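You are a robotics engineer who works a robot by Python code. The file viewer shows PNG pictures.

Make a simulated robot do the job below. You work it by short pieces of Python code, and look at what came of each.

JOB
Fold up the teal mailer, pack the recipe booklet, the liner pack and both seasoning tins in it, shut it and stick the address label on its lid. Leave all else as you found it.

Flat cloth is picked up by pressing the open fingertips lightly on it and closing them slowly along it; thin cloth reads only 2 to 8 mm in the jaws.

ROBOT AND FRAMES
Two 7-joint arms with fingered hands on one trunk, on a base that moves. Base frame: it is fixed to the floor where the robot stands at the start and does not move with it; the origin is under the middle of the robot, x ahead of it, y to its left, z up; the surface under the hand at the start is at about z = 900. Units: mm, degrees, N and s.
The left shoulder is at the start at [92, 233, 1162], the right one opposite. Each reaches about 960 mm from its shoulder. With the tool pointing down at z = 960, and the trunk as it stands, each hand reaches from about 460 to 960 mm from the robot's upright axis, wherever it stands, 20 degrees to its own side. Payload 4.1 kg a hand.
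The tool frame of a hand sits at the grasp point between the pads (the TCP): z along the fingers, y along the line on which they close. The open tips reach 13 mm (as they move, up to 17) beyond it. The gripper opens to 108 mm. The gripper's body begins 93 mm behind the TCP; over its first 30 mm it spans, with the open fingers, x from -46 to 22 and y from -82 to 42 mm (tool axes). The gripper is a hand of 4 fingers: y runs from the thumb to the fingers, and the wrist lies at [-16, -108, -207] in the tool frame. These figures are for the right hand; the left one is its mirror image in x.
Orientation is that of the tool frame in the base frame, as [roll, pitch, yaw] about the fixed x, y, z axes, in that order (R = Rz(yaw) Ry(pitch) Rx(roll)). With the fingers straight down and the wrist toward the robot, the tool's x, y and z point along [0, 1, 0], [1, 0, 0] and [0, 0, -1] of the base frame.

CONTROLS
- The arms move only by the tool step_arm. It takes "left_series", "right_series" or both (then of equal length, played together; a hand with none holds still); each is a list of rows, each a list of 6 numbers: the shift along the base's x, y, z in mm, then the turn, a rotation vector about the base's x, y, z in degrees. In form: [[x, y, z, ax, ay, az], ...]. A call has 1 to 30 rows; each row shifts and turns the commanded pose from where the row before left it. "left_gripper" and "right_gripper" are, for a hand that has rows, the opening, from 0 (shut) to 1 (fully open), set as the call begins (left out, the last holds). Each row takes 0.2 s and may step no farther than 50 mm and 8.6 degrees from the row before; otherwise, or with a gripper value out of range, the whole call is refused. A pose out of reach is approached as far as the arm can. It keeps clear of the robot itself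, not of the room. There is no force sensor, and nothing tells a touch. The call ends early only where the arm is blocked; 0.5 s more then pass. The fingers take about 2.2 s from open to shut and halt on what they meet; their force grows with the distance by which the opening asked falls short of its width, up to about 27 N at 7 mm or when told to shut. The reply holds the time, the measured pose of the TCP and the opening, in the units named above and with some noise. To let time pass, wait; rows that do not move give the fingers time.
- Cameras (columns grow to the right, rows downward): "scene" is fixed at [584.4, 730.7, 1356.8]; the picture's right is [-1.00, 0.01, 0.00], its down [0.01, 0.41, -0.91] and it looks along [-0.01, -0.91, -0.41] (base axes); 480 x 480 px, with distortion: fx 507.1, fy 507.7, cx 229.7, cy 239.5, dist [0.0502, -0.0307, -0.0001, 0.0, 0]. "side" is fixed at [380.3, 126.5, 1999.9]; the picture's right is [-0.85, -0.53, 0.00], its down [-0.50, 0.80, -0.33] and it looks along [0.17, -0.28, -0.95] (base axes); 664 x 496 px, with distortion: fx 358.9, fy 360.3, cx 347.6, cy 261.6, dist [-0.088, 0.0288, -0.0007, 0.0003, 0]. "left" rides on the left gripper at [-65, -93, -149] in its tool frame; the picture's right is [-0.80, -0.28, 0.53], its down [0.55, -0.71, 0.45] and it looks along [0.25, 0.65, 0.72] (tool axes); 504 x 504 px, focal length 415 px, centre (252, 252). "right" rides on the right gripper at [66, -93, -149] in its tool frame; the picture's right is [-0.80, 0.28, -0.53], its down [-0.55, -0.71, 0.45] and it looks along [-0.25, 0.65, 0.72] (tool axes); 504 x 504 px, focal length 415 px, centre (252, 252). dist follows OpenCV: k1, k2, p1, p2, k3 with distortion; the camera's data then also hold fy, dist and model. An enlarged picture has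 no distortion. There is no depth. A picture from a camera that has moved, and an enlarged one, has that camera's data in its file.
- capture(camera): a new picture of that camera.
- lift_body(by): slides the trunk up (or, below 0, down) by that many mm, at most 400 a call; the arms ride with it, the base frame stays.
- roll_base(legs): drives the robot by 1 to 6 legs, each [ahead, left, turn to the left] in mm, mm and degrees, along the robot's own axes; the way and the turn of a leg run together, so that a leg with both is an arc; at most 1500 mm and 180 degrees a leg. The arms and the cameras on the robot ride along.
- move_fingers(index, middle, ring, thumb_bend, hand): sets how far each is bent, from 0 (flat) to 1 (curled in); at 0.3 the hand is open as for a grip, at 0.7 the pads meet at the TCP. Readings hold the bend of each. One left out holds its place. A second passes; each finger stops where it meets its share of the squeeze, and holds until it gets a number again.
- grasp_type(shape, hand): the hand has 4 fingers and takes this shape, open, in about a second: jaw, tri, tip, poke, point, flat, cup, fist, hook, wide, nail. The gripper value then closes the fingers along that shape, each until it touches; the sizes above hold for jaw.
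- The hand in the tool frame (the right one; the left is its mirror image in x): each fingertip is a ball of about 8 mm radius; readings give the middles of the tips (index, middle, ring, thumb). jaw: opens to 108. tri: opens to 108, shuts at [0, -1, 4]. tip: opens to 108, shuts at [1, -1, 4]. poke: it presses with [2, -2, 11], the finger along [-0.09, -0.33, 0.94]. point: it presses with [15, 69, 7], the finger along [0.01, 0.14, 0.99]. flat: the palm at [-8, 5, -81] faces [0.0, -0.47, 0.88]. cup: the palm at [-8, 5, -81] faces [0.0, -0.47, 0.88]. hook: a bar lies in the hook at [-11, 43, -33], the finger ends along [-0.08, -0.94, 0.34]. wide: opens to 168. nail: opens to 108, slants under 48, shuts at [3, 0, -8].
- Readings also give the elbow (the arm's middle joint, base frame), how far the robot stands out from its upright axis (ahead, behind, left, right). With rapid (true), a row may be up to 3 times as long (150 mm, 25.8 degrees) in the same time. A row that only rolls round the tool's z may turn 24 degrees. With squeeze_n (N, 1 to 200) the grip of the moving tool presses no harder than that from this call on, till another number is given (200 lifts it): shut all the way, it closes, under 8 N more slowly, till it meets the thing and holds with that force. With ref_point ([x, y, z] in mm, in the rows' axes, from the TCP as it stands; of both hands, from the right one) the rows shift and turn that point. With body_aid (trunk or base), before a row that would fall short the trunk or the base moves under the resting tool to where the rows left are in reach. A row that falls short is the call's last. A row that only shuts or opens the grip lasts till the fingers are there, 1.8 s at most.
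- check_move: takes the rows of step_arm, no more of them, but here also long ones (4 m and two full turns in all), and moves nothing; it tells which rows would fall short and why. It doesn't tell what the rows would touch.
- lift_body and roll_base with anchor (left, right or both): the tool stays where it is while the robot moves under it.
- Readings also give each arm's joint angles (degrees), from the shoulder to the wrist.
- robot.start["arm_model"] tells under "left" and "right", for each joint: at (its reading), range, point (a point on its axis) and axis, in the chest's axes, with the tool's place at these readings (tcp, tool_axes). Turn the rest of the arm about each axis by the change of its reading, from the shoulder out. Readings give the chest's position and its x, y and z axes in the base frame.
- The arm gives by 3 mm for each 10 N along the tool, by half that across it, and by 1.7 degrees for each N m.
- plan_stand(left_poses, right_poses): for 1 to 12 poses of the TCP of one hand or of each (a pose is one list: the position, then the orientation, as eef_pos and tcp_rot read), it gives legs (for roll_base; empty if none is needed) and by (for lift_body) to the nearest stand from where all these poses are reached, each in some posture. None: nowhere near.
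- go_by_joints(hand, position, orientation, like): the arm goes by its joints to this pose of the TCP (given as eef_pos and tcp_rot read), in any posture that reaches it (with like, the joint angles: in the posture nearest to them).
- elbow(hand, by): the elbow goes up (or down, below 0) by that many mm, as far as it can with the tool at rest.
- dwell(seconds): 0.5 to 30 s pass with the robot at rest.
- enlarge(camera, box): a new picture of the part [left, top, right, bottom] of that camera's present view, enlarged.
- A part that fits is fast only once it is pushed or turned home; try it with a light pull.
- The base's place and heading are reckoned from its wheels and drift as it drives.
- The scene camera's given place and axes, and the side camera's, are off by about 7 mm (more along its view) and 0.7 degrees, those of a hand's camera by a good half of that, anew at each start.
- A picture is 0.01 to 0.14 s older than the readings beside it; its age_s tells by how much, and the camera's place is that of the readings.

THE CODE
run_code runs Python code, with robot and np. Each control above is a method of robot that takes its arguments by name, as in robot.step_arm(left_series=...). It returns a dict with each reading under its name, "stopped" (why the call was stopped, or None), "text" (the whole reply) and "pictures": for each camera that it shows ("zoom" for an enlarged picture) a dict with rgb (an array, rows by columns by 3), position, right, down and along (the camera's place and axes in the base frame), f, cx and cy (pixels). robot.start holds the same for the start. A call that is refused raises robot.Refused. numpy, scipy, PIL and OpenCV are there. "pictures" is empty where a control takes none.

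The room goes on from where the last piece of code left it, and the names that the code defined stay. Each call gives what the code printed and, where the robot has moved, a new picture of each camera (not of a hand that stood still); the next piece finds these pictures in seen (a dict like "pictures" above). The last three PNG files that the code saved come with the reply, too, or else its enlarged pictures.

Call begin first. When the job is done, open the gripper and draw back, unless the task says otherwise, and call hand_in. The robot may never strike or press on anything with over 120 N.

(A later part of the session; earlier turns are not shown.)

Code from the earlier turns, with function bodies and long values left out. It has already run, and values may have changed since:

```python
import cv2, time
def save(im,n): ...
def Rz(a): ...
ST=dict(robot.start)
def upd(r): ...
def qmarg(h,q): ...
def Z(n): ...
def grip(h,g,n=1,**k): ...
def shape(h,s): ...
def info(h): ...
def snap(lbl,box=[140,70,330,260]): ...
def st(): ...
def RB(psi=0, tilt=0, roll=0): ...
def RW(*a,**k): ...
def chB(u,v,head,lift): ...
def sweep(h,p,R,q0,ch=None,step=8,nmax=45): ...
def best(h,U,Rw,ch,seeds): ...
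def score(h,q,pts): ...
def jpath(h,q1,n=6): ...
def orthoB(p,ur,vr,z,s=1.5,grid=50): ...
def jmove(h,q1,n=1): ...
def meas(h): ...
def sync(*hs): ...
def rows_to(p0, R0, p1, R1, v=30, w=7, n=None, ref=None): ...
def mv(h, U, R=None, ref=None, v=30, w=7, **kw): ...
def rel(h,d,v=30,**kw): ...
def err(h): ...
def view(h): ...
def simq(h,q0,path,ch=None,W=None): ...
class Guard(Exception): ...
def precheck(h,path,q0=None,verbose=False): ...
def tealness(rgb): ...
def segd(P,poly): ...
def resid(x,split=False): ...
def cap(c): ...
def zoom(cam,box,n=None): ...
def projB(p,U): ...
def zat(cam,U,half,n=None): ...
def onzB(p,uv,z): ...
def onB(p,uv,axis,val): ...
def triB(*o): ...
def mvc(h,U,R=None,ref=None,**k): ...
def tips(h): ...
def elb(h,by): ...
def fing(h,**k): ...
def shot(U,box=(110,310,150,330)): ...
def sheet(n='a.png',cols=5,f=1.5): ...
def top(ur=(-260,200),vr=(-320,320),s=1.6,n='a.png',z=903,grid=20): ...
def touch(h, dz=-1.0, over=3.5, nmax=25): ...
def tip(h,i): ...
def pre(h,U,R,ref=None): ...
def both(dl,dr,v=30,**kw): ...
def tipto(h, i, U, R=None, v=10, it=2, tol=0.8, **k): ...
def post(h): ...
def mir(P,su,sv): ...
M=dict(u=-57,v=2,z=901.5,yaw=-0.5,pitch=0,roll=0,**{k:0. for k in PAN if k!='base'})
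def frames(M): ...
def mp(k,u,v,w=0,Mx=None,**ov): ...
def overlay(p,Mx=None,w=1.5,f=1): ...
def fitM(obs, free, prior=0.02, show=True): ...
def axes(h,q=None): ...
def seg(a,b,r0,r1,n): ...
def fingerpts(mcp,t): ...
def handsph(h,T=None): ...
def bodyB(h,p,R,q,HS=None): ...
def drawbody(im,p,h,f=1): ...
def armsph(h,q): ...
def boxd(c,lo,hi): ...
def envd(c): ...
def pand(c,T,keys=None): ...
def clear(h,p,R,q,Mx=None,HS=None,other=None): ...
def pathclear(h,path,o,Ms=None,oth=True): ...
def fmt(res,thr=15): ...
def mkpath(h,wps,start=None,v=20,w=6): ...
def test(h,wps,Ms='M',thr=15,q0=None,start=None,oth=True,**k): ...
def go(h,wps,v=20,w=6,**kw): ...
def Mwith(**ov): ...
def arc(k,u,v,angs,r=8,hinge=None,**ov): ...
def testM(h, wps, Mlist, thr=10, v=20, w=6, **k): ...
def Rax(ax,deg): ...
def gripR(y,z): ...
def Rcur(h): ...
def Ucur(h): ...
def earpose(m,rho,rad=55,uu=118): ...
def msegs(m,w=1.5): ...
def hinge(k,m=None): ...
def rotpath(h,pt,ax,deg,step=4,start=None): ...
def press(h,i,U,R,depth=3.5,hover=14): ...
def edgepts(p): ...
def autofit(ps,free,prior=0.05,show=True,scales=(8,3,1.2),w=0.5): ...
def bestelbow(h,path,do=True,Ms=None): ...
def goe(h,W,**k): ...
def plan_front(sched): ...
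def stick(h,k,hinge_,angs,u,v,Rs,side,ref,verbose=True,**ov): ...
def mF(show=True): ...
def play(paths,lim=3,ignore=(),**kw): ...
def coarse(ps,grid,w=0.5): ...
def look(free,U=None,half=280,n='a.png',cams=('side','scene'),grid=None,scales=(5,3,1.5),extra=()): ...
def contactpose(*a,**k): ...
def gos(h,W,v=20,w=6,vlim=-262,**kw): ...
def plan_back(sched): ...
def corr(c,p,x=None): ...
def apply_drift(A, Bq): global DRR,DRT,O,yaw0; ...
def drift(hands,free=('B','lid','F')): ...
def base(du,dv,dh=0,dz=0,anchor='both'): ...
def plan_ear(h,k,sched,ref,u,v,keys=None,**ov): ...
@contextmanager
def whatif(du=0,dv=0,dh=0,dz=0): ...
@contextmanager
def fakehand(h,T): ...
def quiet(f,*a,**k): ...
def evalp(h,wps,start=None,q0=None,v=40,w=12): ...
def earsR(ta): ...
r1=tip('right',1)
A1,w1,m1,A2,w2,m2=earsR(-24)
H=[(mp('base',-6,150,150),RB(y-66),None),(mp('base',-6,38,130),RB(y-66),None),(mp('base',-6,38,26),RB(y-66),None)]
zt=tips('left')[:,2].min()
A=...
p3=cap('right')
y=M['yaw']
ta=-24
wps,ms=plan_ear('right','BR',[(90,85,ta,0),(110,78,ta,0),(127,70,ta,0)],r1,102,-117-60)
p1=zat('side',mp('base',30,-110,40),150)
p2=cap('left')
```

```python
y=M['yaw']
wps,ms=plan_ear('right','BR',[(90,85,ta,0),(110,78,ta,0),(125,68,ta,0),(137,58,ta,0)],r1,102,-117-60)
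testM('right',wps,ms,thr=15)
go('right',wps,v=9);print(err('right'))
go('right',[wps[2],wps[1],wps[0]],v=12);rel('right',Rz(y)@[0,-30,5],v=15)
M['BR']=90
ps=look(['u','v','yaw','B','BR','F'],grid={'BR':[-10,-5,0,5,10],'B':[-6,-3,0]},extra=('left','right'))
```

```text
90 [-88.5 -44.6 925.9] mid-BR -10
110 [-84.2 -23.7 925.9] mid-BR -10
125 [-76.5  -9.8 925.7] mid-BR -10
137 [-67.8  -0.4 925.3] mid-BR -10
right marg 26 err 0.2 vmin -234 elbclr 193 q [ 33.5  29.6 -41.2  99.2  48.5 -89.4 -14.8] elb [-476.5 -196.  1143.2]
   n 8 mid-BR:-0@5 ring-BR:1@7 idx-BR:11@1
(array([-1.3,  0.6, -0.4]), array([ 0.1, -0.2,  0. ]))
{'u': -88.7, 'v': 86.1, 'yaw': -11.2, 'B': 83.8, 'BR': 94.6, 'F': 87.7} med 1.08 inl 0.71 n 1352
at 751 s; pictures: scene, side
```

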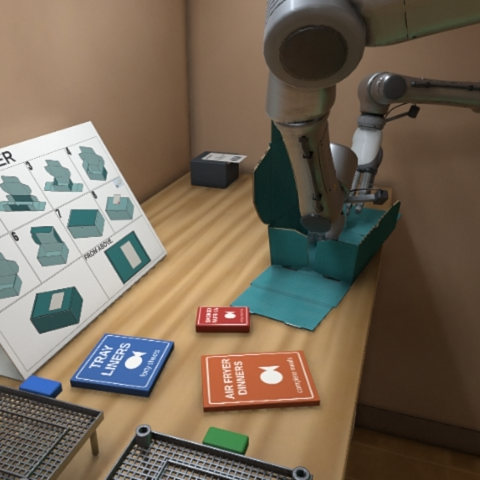

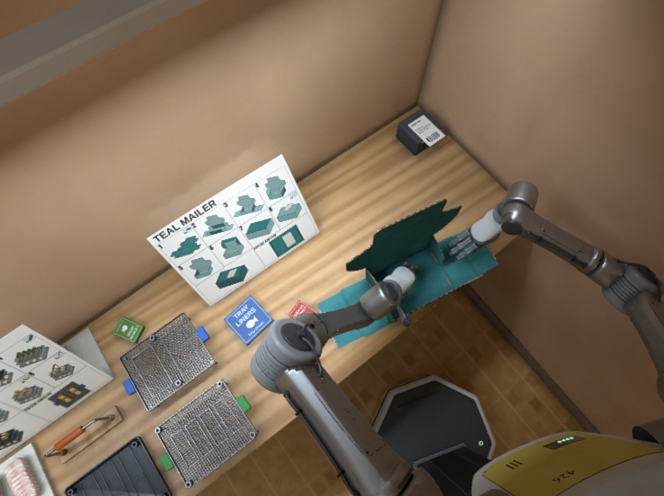

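```python
def tile(ims,n='a.png',cols=None):
    ims=[i[:496] for i in ims];cols=cols or (len(ims) if len(ims)<=3 else (len(ims)+1)//2)
    rows=[ims[i:i+cols] for i in range(0,len(ims),cols)];Wd=max(sum(i.shape[1] for i in r) for r in rows);out=[]
    for r in rows:
        H_=max(i.shape[0] for i in r);row=np.zeros((H_,Wd,3),np.uint8);x=0
        for i in r: row[:i.shape[0],x:x+i.shape[1]]=i[...,:3];x+=i.shape[1]
        out.append(row)
    save(np.vstack(out),n)
def look(free,U=None,half=280,n='a.png',cams=('side','scene'),grid=None,scales=(5,3,1.5),extra=()):
    U=(M['u']+20,M['v'],990) if U is None else U
    ps=[zat(c,U,half) for c in cams]+[cap(c) for c in extra]
    if grid: coarse(ps,{k:M[k]+np.array(v,float) for k,v in grid.items()})
    if free: autofit(ps,free,scales=scales)
    tile([overlay(p) for p in ps],n);return ps
tile([overlay(p) for p in ps])
y=M['yaw'];M['F']=85.5
sched=[(-10,52,ta,0),(10,52,ta,0),(30,56,ta,0),(50,63,ta,0),(70,72,ta,0),(90,84,ta,0),(110,92,ta,0),(131,100,ta,0)]
w2,m2=plan_ear('right','FR',sched,r1,-101,-117-58);m2[0]=Mwith()
A2=[(mp('base',-10,-170,105),RB(75+y,ta),r1),(np.r_[w2[0][0][:2],1005],w2[0][1],r1)]
path,o=testM('right',A2+w2,[Mwith()]*2+m2,thr=25)
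for i,(q,e,b) in enumerate(o):
    if i%3==0: print(i,np.round(q),round(e,1),np.round(b[3]),np.round(b[5]))
```

```text
-10 [-237.8  -57.2  919.1] ring-FR -27
10 [-213.8  -70.3  921.1] ring-FR -21
30 [-186.6  -72.1  923.3] ring-FR -14
50 [-163.6  -64.2  924.9] mid-FR -10
70 [-147.9  -51.8  925.9] mid-FR -11
90 [-137.3  -34.6  926.5] mid-FR -11
110 [-133.1  -14.9  926.5] mid-FR -11
131 [-135.     4.3  926.1] idx-FR -14
right marg 8 err 0.2 vmin -282 elbclr 195 q [ 39.9  35.9 -47.6  96.   64.2 -87.9 -55.1] elb [-460.2 -230.4 1186.8]
   n 32 ring-BR:-0@29 mid-FR:-0@25 idx-FR:-0@31 ring-FR:0@21 mid-R1:12@20 mid-base:16@31 mid-table:16@21 ring-R1:19@19 ring-R2:20@19 idx-R1:22@22 idx-F:22@31 ring-R3:23@19 ring-table:23@20 mid-BR:23@29 idx-base:24@31 ring-base:24@31
0 [ 39.  39. -40.  93.  64. -88. -48.] 0.2 [-477. -249. 1195.] [-138. -197. 1207.]
3 [ 36.  44. -36. 104.  66. -93. -37.] 0.0 [-504. -269. 1202.] [-173. -195. 1252.]
6 [ 30.  47. -33. 115.  64. -95. -24.] 0.0 [-544. -280. 1195.] [-222. -183. 1267.]
9 [ 23.  49. -31. 126.  60. -95. -12.] 0.0 [-589. -282. 1183.] [-278. -164. 1266.]
12 [ 16.  50. -29. 136.  56. -97.  -1.] 0.0 [-632. -278. 1171.] [-332. -143. 1266.]
15 [ 12.  48. -33. 130.  49. -91.  -4.] 0.0 [-647. -264. 1154.] [-332. -143. 1214.]
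18 [ 12.  46. -35. 125.  47. -88.  -8.] 0.0 [-643. -255. 1145.] [-320. -150. 1181.]
21 [ 19.  45. -36. 117.  51. -87. -14.] 0.0 [-602. -258. 1152.] [-274. -164. 1184.]
24 [ 26.  43. -39. 109.  56. -87. -26.] 0.0 [-553. -257. 1163.] [-223. -166. 1186.]
27 [ 34.  40. -43. 101.  61. -87. -42.] 0.0 [-502. -249. 1178.] [-171. -157. 1187.]
30 [ 39.  37. -47.  97.  64. -88. -52.] 0.1 [-470. -235. 1185.] [-142. -132. 1187.]
at 751 s; pictures: a.png
```

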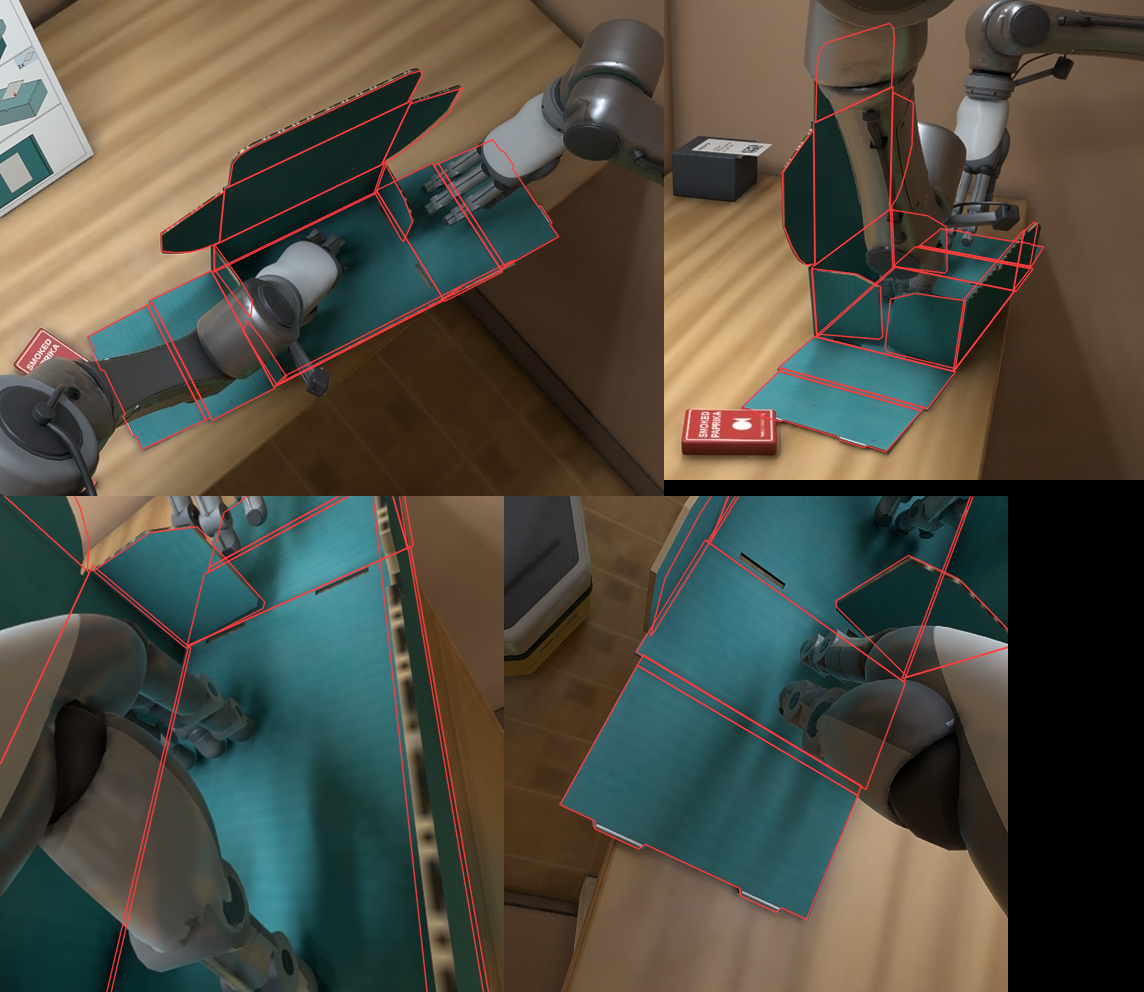

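```python
A2=[(mp('base',-10,-170,105),RB(75+y,ta),r1),(np.r_[w2[0][0][:2],1005]+Rz(y)@[-6,0,0],w2[0][1],r1),(w2[0][0]+Rz(y)@[-4,0,0],w2[0][1],r1)]
gos('right',A2,v=20);print(err('right'),tips('right'));st()
go('right',w2[1:5],v=8);print(err('right'));info('right')
M['FR']=70
p1=zat('side',mp('base',-30,-110,40),150);p2=cap('left');p3=cap('right')
tile([overlay(p) for p in (p1,p2,p3)],'b.png')
```

```text
elbow -260.00079578316814 [-493.4 -230.5 1169.6]
(array([1.4, 3.1, 0.2]), array([-0.3,  0.8, -0.1])) [[-263.4  -40.6  925.9]
 [-240.9  -50.7  917.9]
 [-229.9  -73.6  925.9]
 [-296.3  -66.3  952.2]]
left B [-86.1 123.  912.3] [178.3, 0.0, -7.2] q [73.4, 39.0, -121.4, 91.2, -14.0, -12.2, 104.1] elbB [-102.5  487.3 1348.6]
right B [-333.7 -117.2  947. ] [-155.2, -0.3, 110.3] q [10.7, 46.0, -36.2, 127.2, 45.1, -88.8, -5.8] elbB [-653.4 -250.3 1143.7]
t 756.3 stopped None robot [-85.6, 128.8, -40.1] chest [-85.7, 123.7, 1411.4] out [645.0, 289.0, 465.0, 581.0]
(array([0.8, 2.5, 1.1]), array([-0.7,  0.5, -0.3]))
right [168.1, -411.0, 954.8] [-155.1, -0.1, 130.1] w 0.1 flat [0.0, 0.0, 0.0, 0.3] [[12.1, 102.6, -24.1], [-12.0, 114.6, -20.0], [-35.4, 104.0, -22.5], [14.2, 53.7, -30.5]]
at 760 s; pictures: scene, right, side, b.png
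```

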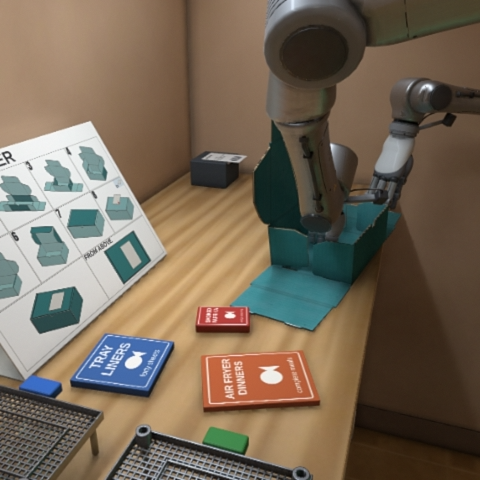

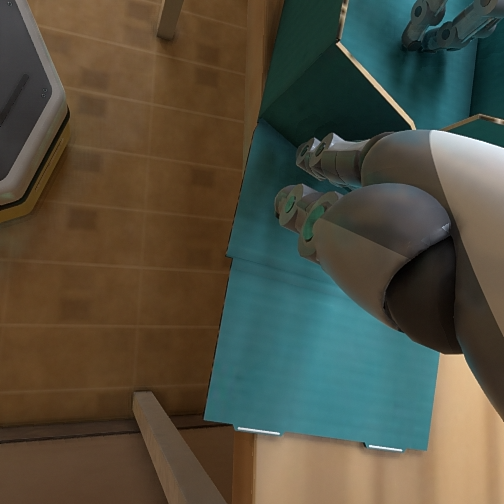

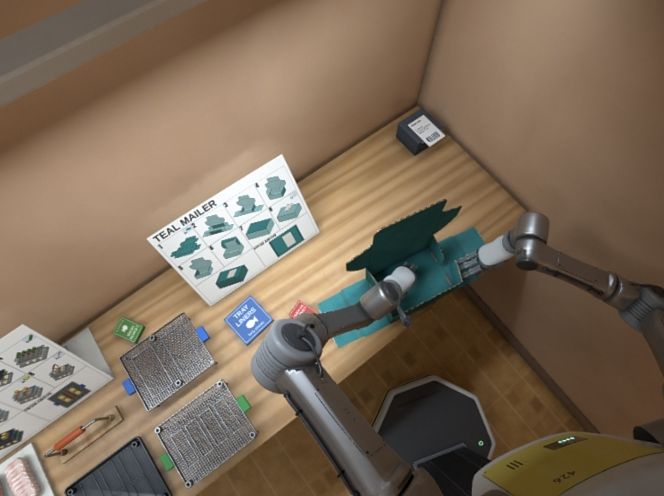

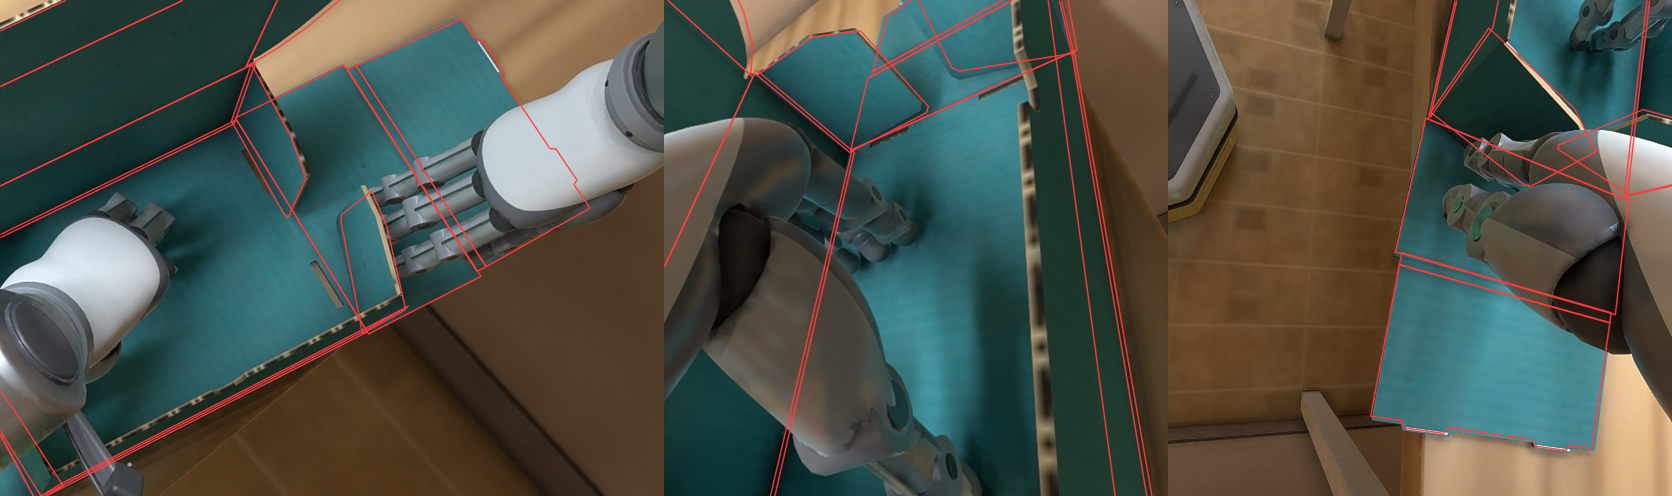

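```python
for w_ in w2[5:7]:
    go('right',[w_],v=7);e=err('right')[0];print(e,tip('right',1),tip('right',2))
    if np.linalg.norm(e)>6: break
M['FR']=110
p1=zat('side',mp('base',-30,-110,40),150);p2=cap('left');p3=cap('right')
tile([overlay(p) for p in (p1,p2,p3)],'b.png')
```

```text
[0.2 3.4 1. ] [-11.3 113.  -18.2] [-35.4 105.  -26.7]
[1.1 3.8 2.9] [-11.1 114.  -21.4] [-35.4 105.  -26.7]
at 763 s; pictures: scene, right, side, b.png
```

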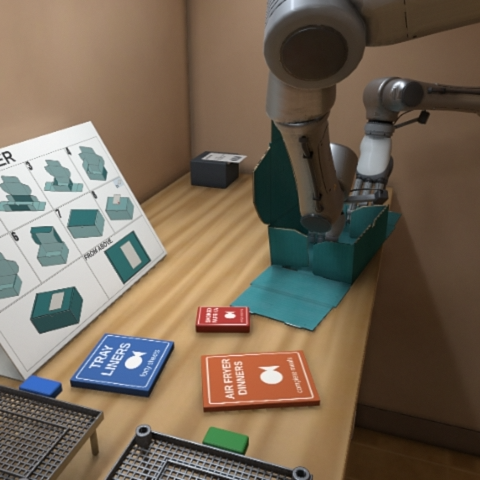

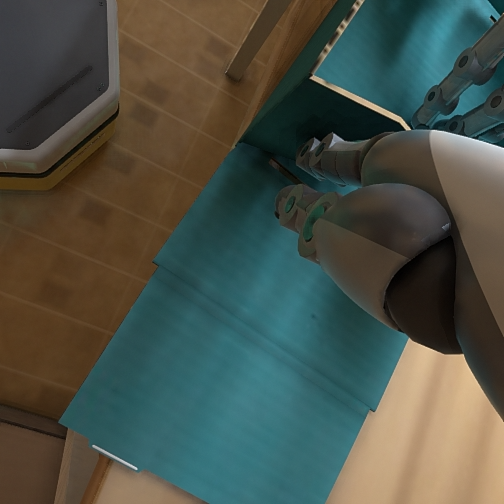

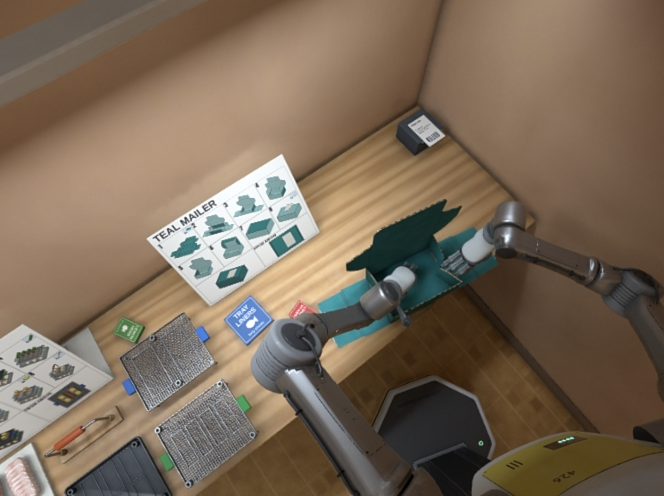

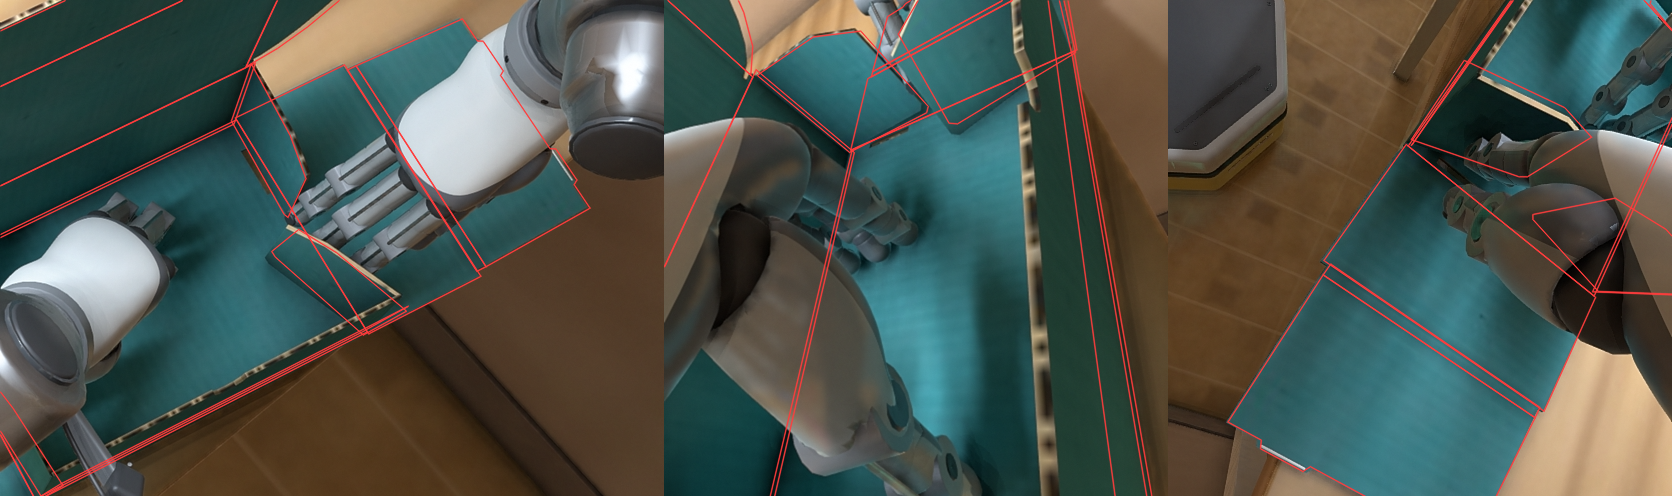

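```python
go('right',w2[7:],v=7);print(err('right'))
go('right',[w2[6],w2[5]],v=12);rel('right',Rz(y)@[0,-30,5],v=15);rel('right',Rz(y)@[10,-10,70],v=20)
M['FR']=90;M['F']=88
ps=look(['u','v','yaw','B','BR','F','FR'],grid={'FR':[-10,-5,0,5,10]},extra=('left','right'))
```

```text
(array([2.5, 3.2, 1.8]), array([-0.9,  0.1, -0.5]))
{'u': -88.7, 'v': 85.1, 'yaw': -11.0, 'B': 83.8, 'BR': 89.1, 'F': 87.3, 'FR': 101.9} med 0.69 inl 0.81 n 1420
at 768 s; pictures: scene, right, side, a.png
```

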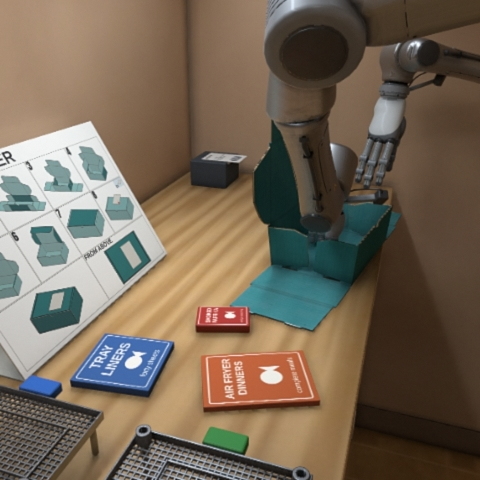

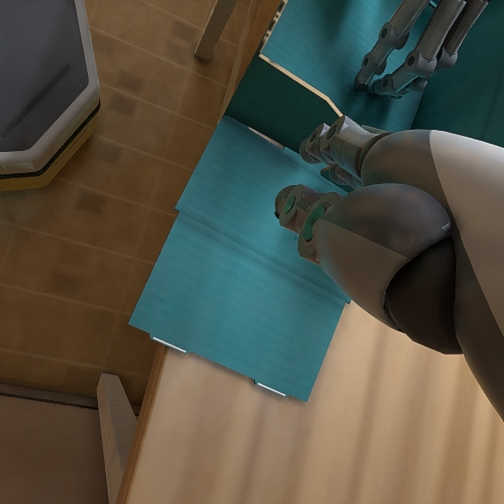

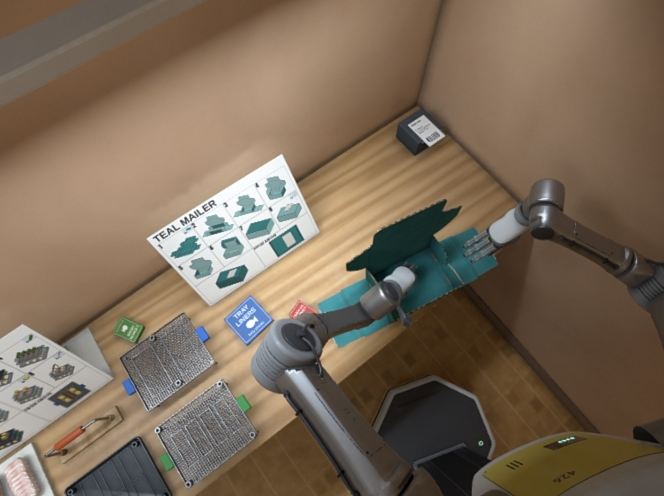

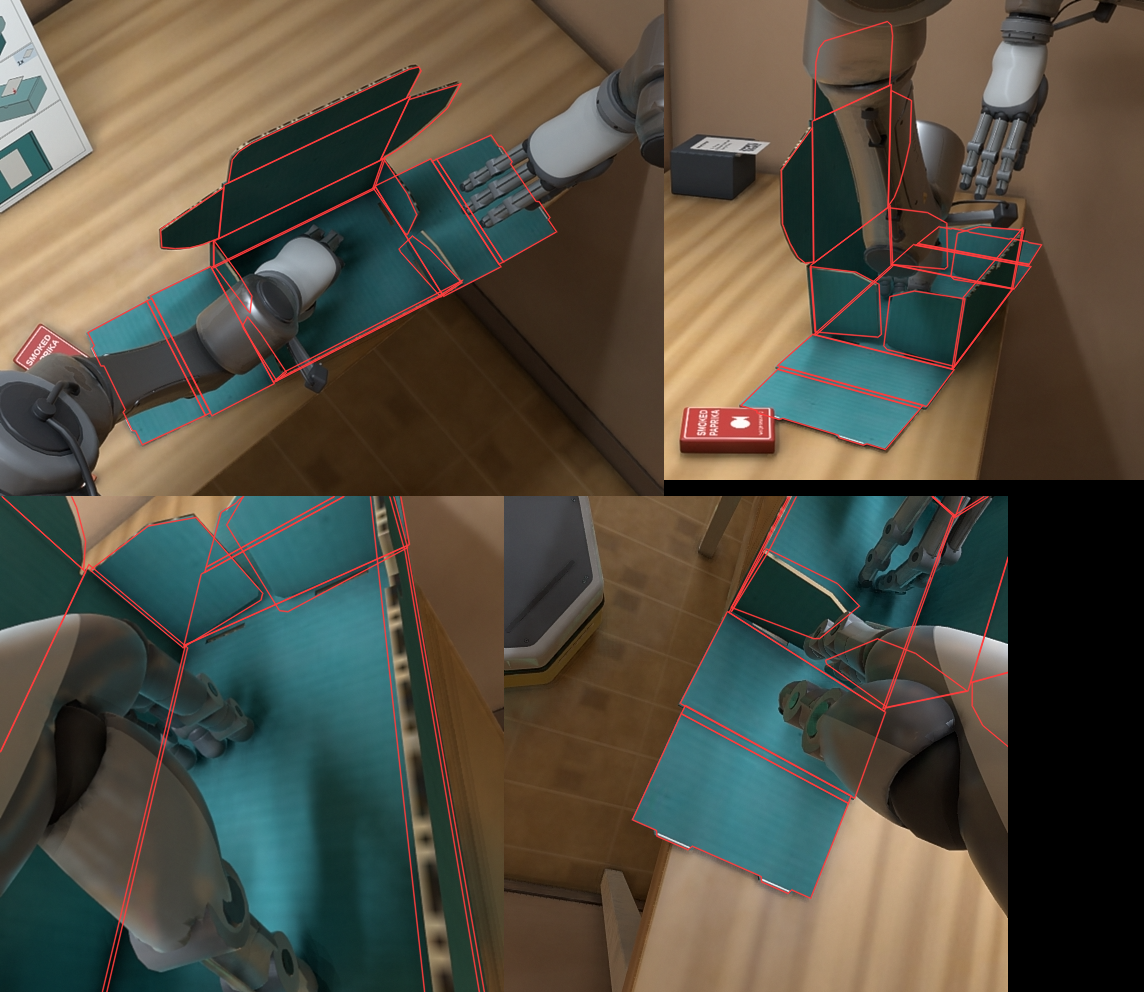

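```python
M['FR']=90;y=M['yaw']
post('right');r3=tip('right',3);print(r3)
def wingstate(side,a,th,**ov):
    d=min(11,th*0.15);return Mwith(**{side+'1':a,side+'2':th/2+d/2,side+'3':th/2-d/2},**ov)
def plan_wing(h,side,sched,ref,parts=('thumb',),k=None,w0=40.):
    wps=[];ms=[];k=k or side+'3'
    for a,th,u,v,ps_,ta in sched:
        m=wingstate(side,a,th);R=RB(ps_+M['yaw'],ta);P,who,w=contactpose(h,m,k,u,v,R,ref,[k],parts=list(parts),w0=w0)
        print(a,th,np.round(P,1),who,round(w));wps.append((P,R,ref));ms.append(m)
    return wps,ms
sched=[(0,0,-60,-275,-10,22),(8,7,-60,-275,-10,22),(20,16,-58,-275,-10,22),(35,18,-57,-275,-10,22),(50,18,-57,-275,-10,22),(65,18,-57,-275,-10,22),(80,18,-57,-275,-10,22),(90,22,-57,-275,-10,22),(90,45,-57,-275,-10,22),(90,70,-57,-275,-10,22),(90,90,-57,-275,-10,22),(88,110,-57,-275,-10,22)]
wps,ms=plan_wing('right','R',sched,r3)
P0,R0,_=wps[0]
A=[(P0+[-45,0,130],R0,r3),(P0+[-45,0,-7],R0,r3),(P0+[0,0,-7],R0,r3)]
path,o=testM('right',A+wps,[Mwith()]*3+ms,thr=25)
for i,(q,e,b) in enumerate(o):
    if i%4==0: print(i,np.round(q),round(e,1),np.round(b[3]),np.round(b[5]))
LB=bodyB('left',*meas('left'),ST['left_joint angles'])
for m in ms[-5:]+[wingstate('R',90,130),wingstate('R',90,150)]: print({k:round(float((pand(c,frames(m),['R3'])['R3']-r).min())) for k,(c,r) in LB.items() if k in('idx','mid','ring','palm','cam','wrist')})
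```

```text
right [185.2, -456.7, 1031.0] [-155.4, 0.2, 142.1] w 122.6 fingers [0.0, 0.1, 0.13, 0.33] [[12.4, 104.5, -26.9], [-12.2, 99.4, -11.1], [-33.8, 88.8, -14.9], [-2.7, -32.3, -8.8]]
[ -2.7 -32.3  -8.8]
0 0 [-200.2 -173.3  861.5] thumb-R3 -40
8 7 [-201.6 -180.4  892.7] thumb-R3 -40
20 16 [-199.3 -178.8  939.2] thumb-R3 -40
35 18 [-194.4 -158.9  985.3] thumb-R3 -35
50 18 [-187.4 -122.9 1022.9] thumb-R3 -24
65 18 [-179.7  -83.8 1046.1] thumb-R3 -19
80 18 [-171.8  -42.9 1057.4] thumb-R3 -17
90 22 [-165.6  -11.3 1058.4] thumb-R3 -17
90 45 [-160.4   15.4 1048.7] thumb-R3 -16
90 70 [-156.    37.9 1026.3] thumb-R3 -14
90 90 [-154.2   47.3 1002.4] thumb-R3 -12
88 110 [-154.6   45.1  979.2] thumb-R3 -11
right marg 14 err 0.1 vmin -278 elbclr 248 q [ -0.9  -7.8 -31.7 104.1 -39.3 -56.8  36. ] elb [-612.8   80.6 1033.2]
   n 56 thumb-F:-8@55 thumb-R3:-8@31 ring-table:-2@24 mid-table:-2@24 idx-R3:-1@31 mid-R3:2@27 thumb-table:4@28 palm-R3:6@31 idx-table:15@24 idx-lid:19@55 ring-R3:19@27 mid-lid:22@55 idx-DR:23@43 mid-DR:25@49
0 [ 36.  46. -36. 106.  67. -90. -38.] 0.0 [-513. -278. 1211.] [-182. -198. 1262.]
4 [ 26.  46. -30. 113.  56. -80. -22.] 0.0 [-565. -272. 1177.] [-236. -206. 1245.]
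8 [ 15.  42. -24. 118.  40. -71.  -6.] 0.0 [-618. -243. 1134.] [-290. -199. 1221.]
12 [  5.  32. -19. 121.  20. -65.   8.] 0.0 [-662. -181. 1085.] [-339. -178. 1190.]
16 [ -4.  18. -14. 121.  -1. -57.  19.] 0.0 [-690.  -83. 1043.] [-378. -144. 1156.]
20 [ -8.  12. -12. 112.  -9. -45.  22.] 0.0 [-703.  -35. 1034.] [-385. -134. 1088.]
24 [ -9.   8. -11.  98. -12. -31.  21.] 0.0 [-698.  -11. 1031.] [-385. -134. 1010.]
28 [ -3.   6. -10.  93. -13. -33.  22.] 0.1 [-655.  -15. 1029.] [-340. -134. 1017.]
32 [ -2.  10. -12. 104.  -9. -43.  22.] 0.0 [-658.  -38. 1032.] [-340. -140. 1079.]
36 [  0.  10. -13. 113. -10. -55.  22.] 0.0 [-643.  -41. 1032.] [-334. -120. 1141.]
40 [  3.   5. -17. 119. -15. -64.  22.] 0.0 [-618.  -16. 1030.] [-325.  -70. 1186.]
44 [  4.  -0. -22. 120. -22. -69.  23.] 0.0 [-597.   18. 1031.] [-314.  -17. 1209.]
48 [  4.  -6. -28. 117. -31. -69.  26.] 0.0 [-588.   57. 1034.] [-303.   41. 1209.]
52 [  1.  -8. -32. 109. -37. -62.  32.] 0.0 [-601.   81. 1035.] [-295.   82. 1170.]
{'cam': 169, 'palm': 98, 'idx': 101, 'mid': 105, 'ring': 111, 'wrist': 187}
{'cam': 142, 'palm': 66, 'idx': 70, 'mid': 74, 'ring': 82, 'wrist': 163}
{'cam': 128, 'palm': 34, 'idx': 37, 'mid': 40, 'ring': 48, 'wrist': 157}
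{'cam': 135, 'palm': 28, 'idx': 22, 'mid': 25, 'ring': 29, 'wrist': 168}
{'cam': 154, 'palm': 48, 'idx': 21, 'mid': 24, 'ring': 25, 'wrist': 190}
{'cam': 180, 'palm': 76, 'idx': 25, 'mid': 28, 'ring': 31, 'wrist': 220}
{'cam': 204, 'palm': 99, 'idx': 42, 'mid': 47, 'ring': 54, 'wrist': 241}
at 776 s; pictures: scene, right, side
```

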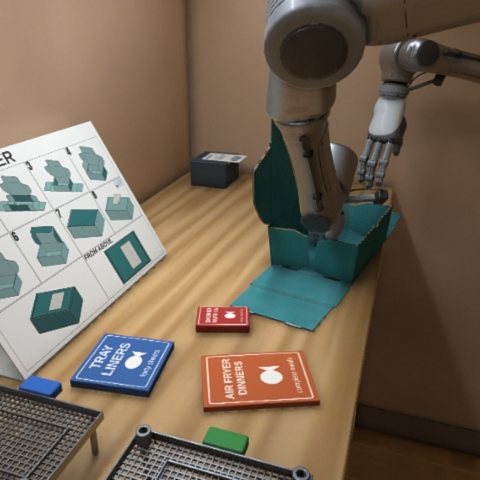

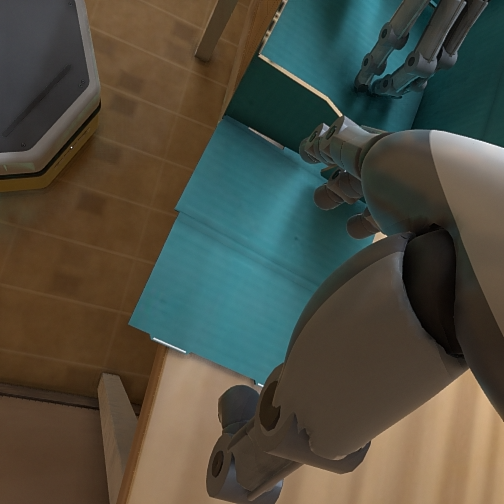

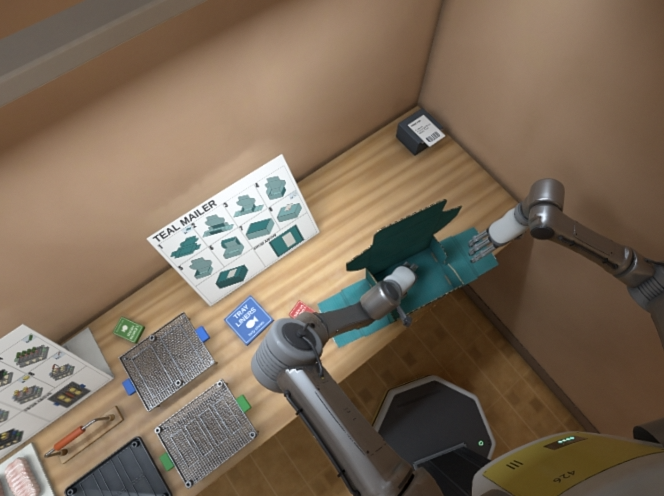

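```python
fing('right',index=0,middle=0,ring=0);upd(robot.dwell(seconds=2));info('right');r3=tip('right',3)
sched=[(0,0,-65,-274,0,22),(8,7,-65,-274,0,22),(20,16,-65,-274,0,22),(35,18,-65,-274,0,22),(50,18,-65,-274,0,22),(65,18,-65,-274,0,22),(80,18,-65,-274,0,22),(90,22,-65,-274,0,22),(90,45,-63,-274,0,26),(90,70,-60,-274,0,30),(90,90,-58,-274,0,32)]
wps,ms=plan_wing('right','R',sched,r3,w0=20.)
P0,R0,_=wps[0]
A=[(P0+[-45,0,130],R0,r3),(P0+[-45,0,-7],R0,r3),(P0+[0,0,-7],R0,r3)]
path,o=testM('right',A+wps,[Mwith()]*3+ms,thr=25)
for i,(q,e,b) in enumerate(o):
    if i%4==0: print(i,np.round(q),round(e,1),np.round(b[3]),np.round(b[5]))
```

```text
right [185.2, -456.7, 1031.0] [-155.4, 0.2, 142.1] w 122.3 fingers [0.0, 0.0, 0.0, 0.19] [[12.4, 104.5, -26.9], [-11.0, 113.7, -21.5], [-35.1, 106.3, -25.5], [-2.7, -32.3, -8.8]]
0 0 [-205.  -171.4  892. ] thumb-R3 -10
8 7 [-204.8 -170.7  921.9] thumb-R3 -10
20 16 [-202.6 -159.2  963.1] thumb-R3 -10
35 18 [-198.3 -137.4  999.4] thumb-R3 -10
50 18 [-192.7 -108.7 1027. ] thumb-R3 -10
65 18 [-186.   -74.1 1046.2] thumb-R3 -10
80 18 [-178.5  -35.5 1055.6] thumb-R3 -10
90 22 [-172.4   -4.5 1055.2] thumb-R3 -11
90 45 [-165.9   18.4 1045.4] thumb-R3 -12
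90 70 [-159.1   37.5 1026. ] thumb-R3 -14
90 90 [-155.3   46.5 1006. ] thumb-R3 -16
right marg 17 err 0.1 vmin -280 elbclr 249 q [ -5.   -5.7 -31.7 110.  -33.7 -43.9  26.5] elb [-642.2   75.7 1030.4]
   n 52 thumb-R3:-0@28 thumb-F:4@51 thumb-table:9@25 idx-R3:12@32 mid-R3:12@29 mid-DR:20@40 mid-lid:21@45
0 [ 36.  46. -36. 107.  67. -90. -38.] 0.0 [-514. -279. 1211.] [-184. -199. 1263.]
4 [ 25.  46. -28. 114.  57. -79. -22.] 0.0 [-572. -274. 1178.] [-243. -211. 1252.]
8 [ 13.  42. -21. 121.  42. -70.  -6.] 0.0 [-630. -244. 1135.] [-304. -205. 1230.]
12 [  2.  32. -16. 125.  22. -63.   7.] 0.0 [-679. -176. 1083.] [-360. -183. 1202.]
16 [ -6.  20. -12. 124.   7. -54.  14.] 0.0 [-708.  -90. 1047.] [-394. -157. 1158.]
20 [ -9.  17. -13. 112.   5. -42.  11.] 0.0 [-718.  -65. 1042.] [-394. -157. 1079.]
24 [ -5.  14. -13. 102.   4. -36.  10.] 0.0 [-687.  -56. 1036.] [-364. -157. 1040.]
28 [ -3.  14. -13. 106.   4. -42.  11.] 0.0 [-673.  -65. 1037.] [-349. -156. 1077.]
32 [ -1.  14. -14. 115.   2. -52.  13.] 0.0 [-662.  -65. 1037.] [-346. -137. 1130.]
36 [  1.  11. -16. 120.  -2. -60.  15.] 0.0 [-642.  -51. 1034.] [-339. -104. 1173.]
40 [  3.   7. -20. 123.  -8. -66.  16.] 0.0 [-620.  -25. 1031.] [-331.  -60. 1201.]
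44 [  4.   1. -26. 122. -16. -69.  18.] 0.0 [-603.   13. 1030.] [-320.   -5. 1211.]
48 [ -1.  -3. -31. 117. -27. -56.  22.] 0.0 [-624.   53. 1029.] [-322.   45. 1175.]
at 779 s; pictures: scene, side
```

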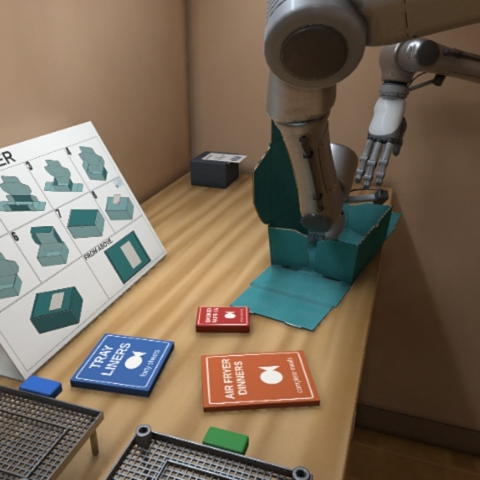

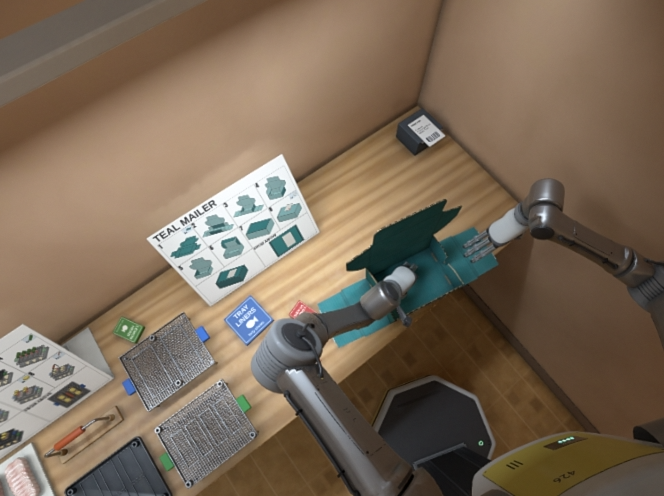

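```python
gos('right',A[:1],v=25,vlim=-285);st()
b=bestelbow('right',mkpath('right',A[1:]+wps))
sync('right')
go('right',[(P0+[-30,0,-7],R0,r3)],v=18) if False else None
go('right',A[1:2],v=20);sync('right');go('right',[(P0+[-28,0,-7],R0,r3)],v=10);print(err('right'),tips('right'))
p1=zat('side',P0,110);p3=cap('right');p2=zat('scene',P0,110)
def marktips(p,h,im=None):
    im=overlay(p) if im is None else im
    for t in tips(h):
        x=projB(p,t);x=np.ravel(x);cv2.circle(im,(int(x[0]),int(x[1])),4,(255,255,0),1)
    return im
tile([marktips(p,'right') for p in (p1,p2,p3)],'b.png')
```

```text
left B [-86.3 123.2 912.5] [178.3, 0.1, -7.3] q [73.3, 38.9, -121.3, 91.1, -14.0, -12.1, 104.1] elbB [-105.3  490.5 1347.9]
right B [-215.9 -173.3 1022.3] [158.1, -0.2, 58.7] q [-5.3, 20.2, -11.8, 126.0, 7.3, -57.4, 14.3] elbB [-702.2  -94.9 1052.7]
t 782.7 stopped None robot [-85.6, 128.8, -40.1] chest [-87.6, 125.3, 1412.1] out [661.0, 289.0, 465.0, 436.0]
right elbow by 94 marg 21 env 40
(array([ 0.7,  0.3, -2.3]), array([-0.1, -0.1, -0.1])) [[-111.6 -179.3  950.8]
 [-105.7 -204.3  949.3]
 [-118.4 -226.4  952. ]
 [-232.2 -171.1  882.6]]
at 787 s; pictures: scene, right, side, b.png
```

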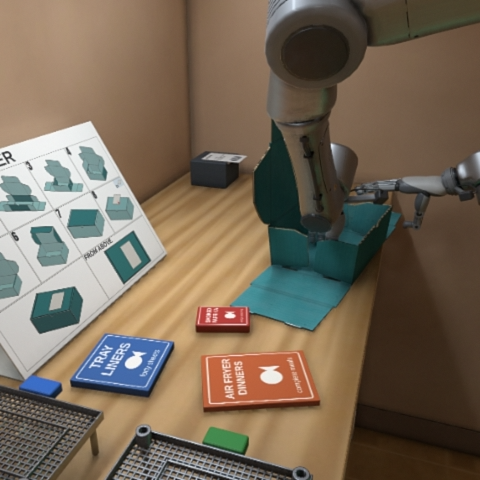

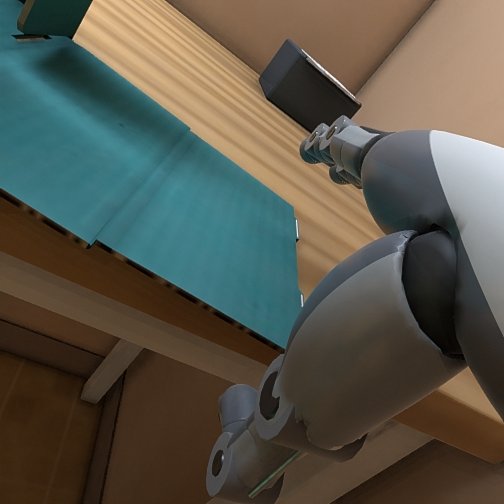

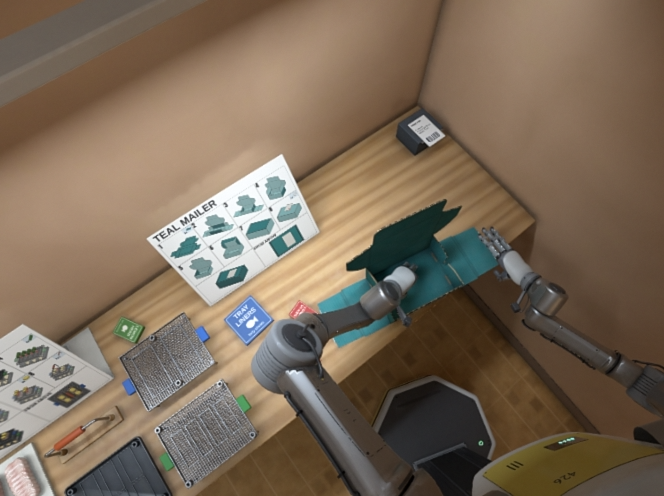

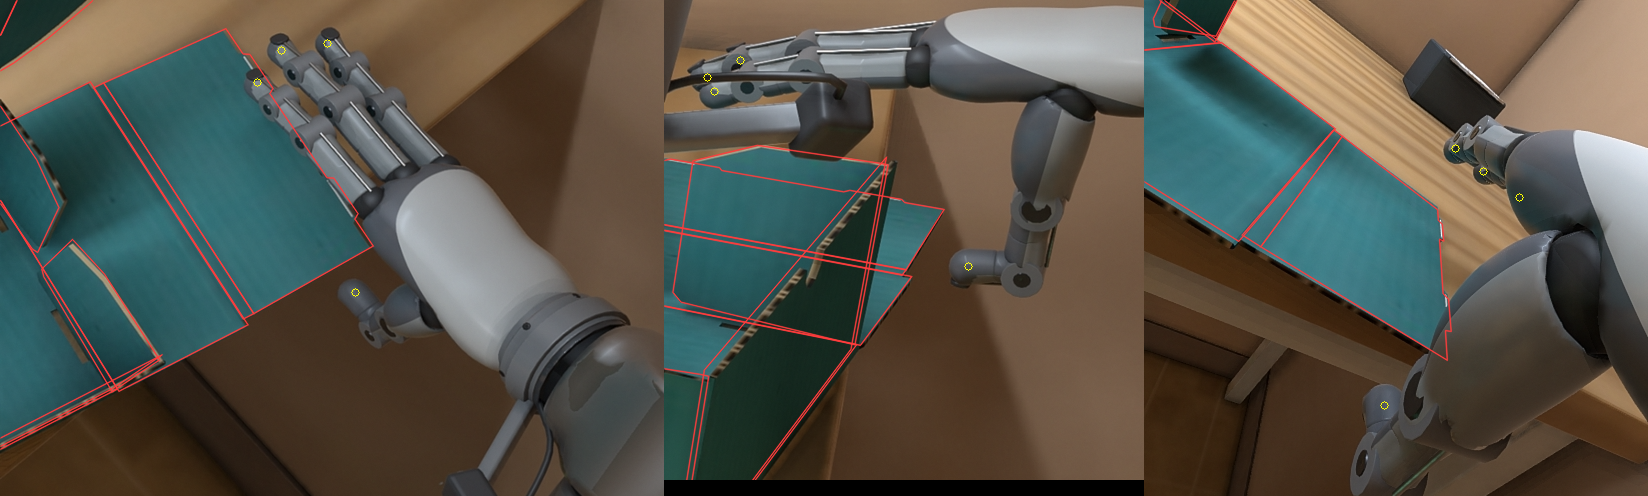

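```python
go('right',A[2:],v=8);print(tips('right')[3])
go('right',wps[:4],v=10);print(err('right'),tips('right')[3])
M.update(ms[3])
ps=look(['u','v','yaw','R1','R2'],U=mp('base',0,-140,50),half=200,extra=('right',))
tile([marktips(p,'right') for p in ps])
```

```text
[-203.9 -170.5  882.5]
(array([ 0.3, -1. , -2.1]), array([-0.2, -0.2, -0.1])) [-198.1 -138.4  997.2]
{'u': -88.8, 'v': 85.7, 'yaw': -10.9, 'R1': 32.2, 'R2': 14.0} med 0.59 inl 0.86 n 1308
at 792 s; pictures: scene, right, side, a.png
```

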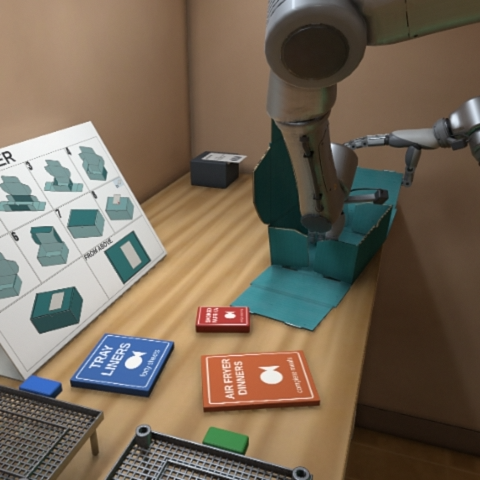

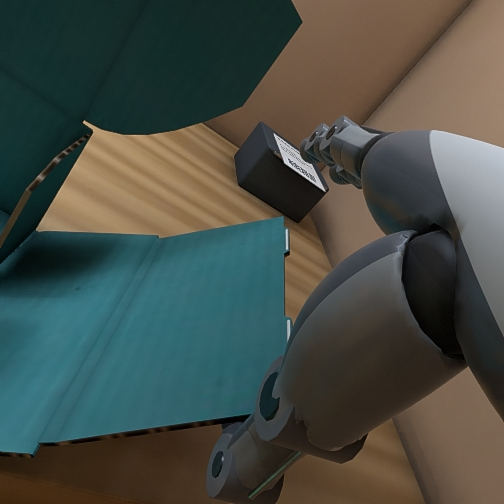

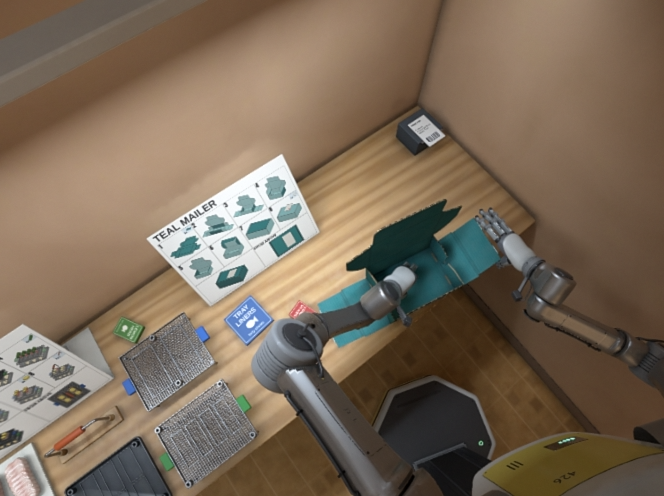

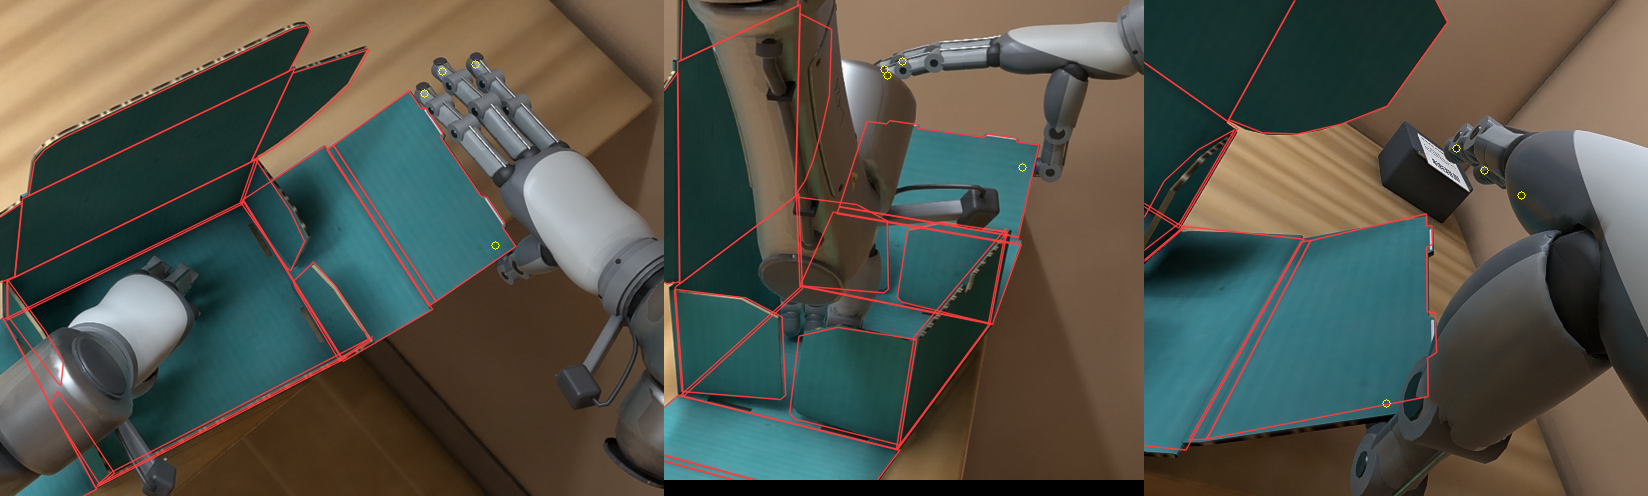

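```python
y=M['yaw']
sched=[(48,24,-65,-274,0,22),(63,26,-65,-274,0,22),(77,28,-65,-274,0,22),(89,32,-65,-274,0,23),(90,50,-63,-274,0,26),(90,70,-60,-274,0,30),(90,92,-58,-274,0,32)]
wps,ms=plan_wing('right','R',sched,r3,w0=20.)
path,o=testM('right',wps,ms,thr=20)
go('right',wps[:4],v=10);print(err('right'),tips('right')[3])
M.update(ms[3])
ps=look(['u','v','yaw','R1','R2','B'],U=mp('base',0,-100,70),half=200,extra=('right',))
tile([marktips(p,'right') for p in ps])
```

```text
48 24 [-191.9 -106.7 1027.3] thumb-R3 -10
63 26 [-184.8  -69.6 1046.5] thumb-R3 -10
77 28 [-177.4  -31.5 1054.4] thumb-R3 -11
89 32 [-170.6    4.3 1052.1] thumb-R3 -11
90 50 [-164.9   23.4 1042. ] thumb-R3 -12
90 70 [-159.    37.9 1026. ] thumb-R3 -14
90 92 [-155.1   47.5 1003.7] thumb-R3 -16
right marg 21 err 0.0 vmin -208 elbclr 318 q [  9.6  18.7 -51.1 109.4 -37.6 -57.   62.2] elb [-605.5  -95.1 1050.8]
   n 16 thumb-R3:-0@7 thumb-F:1@15 idx-R3:18@0
(array([ 0.3, -0.5, -1.6]), array([-0.2, -0.4,  0. ])) [-170.3    3.8 1050.3]
{'u': -89.0, 'v': 86.3, 'yaw': -11.1, 'R1': 90.0, 'R2': 16.2, 'B': 83.7} med 0.36 inl 0.84 n 674
at 796 s; pictures: scene, right, side, a.png
```

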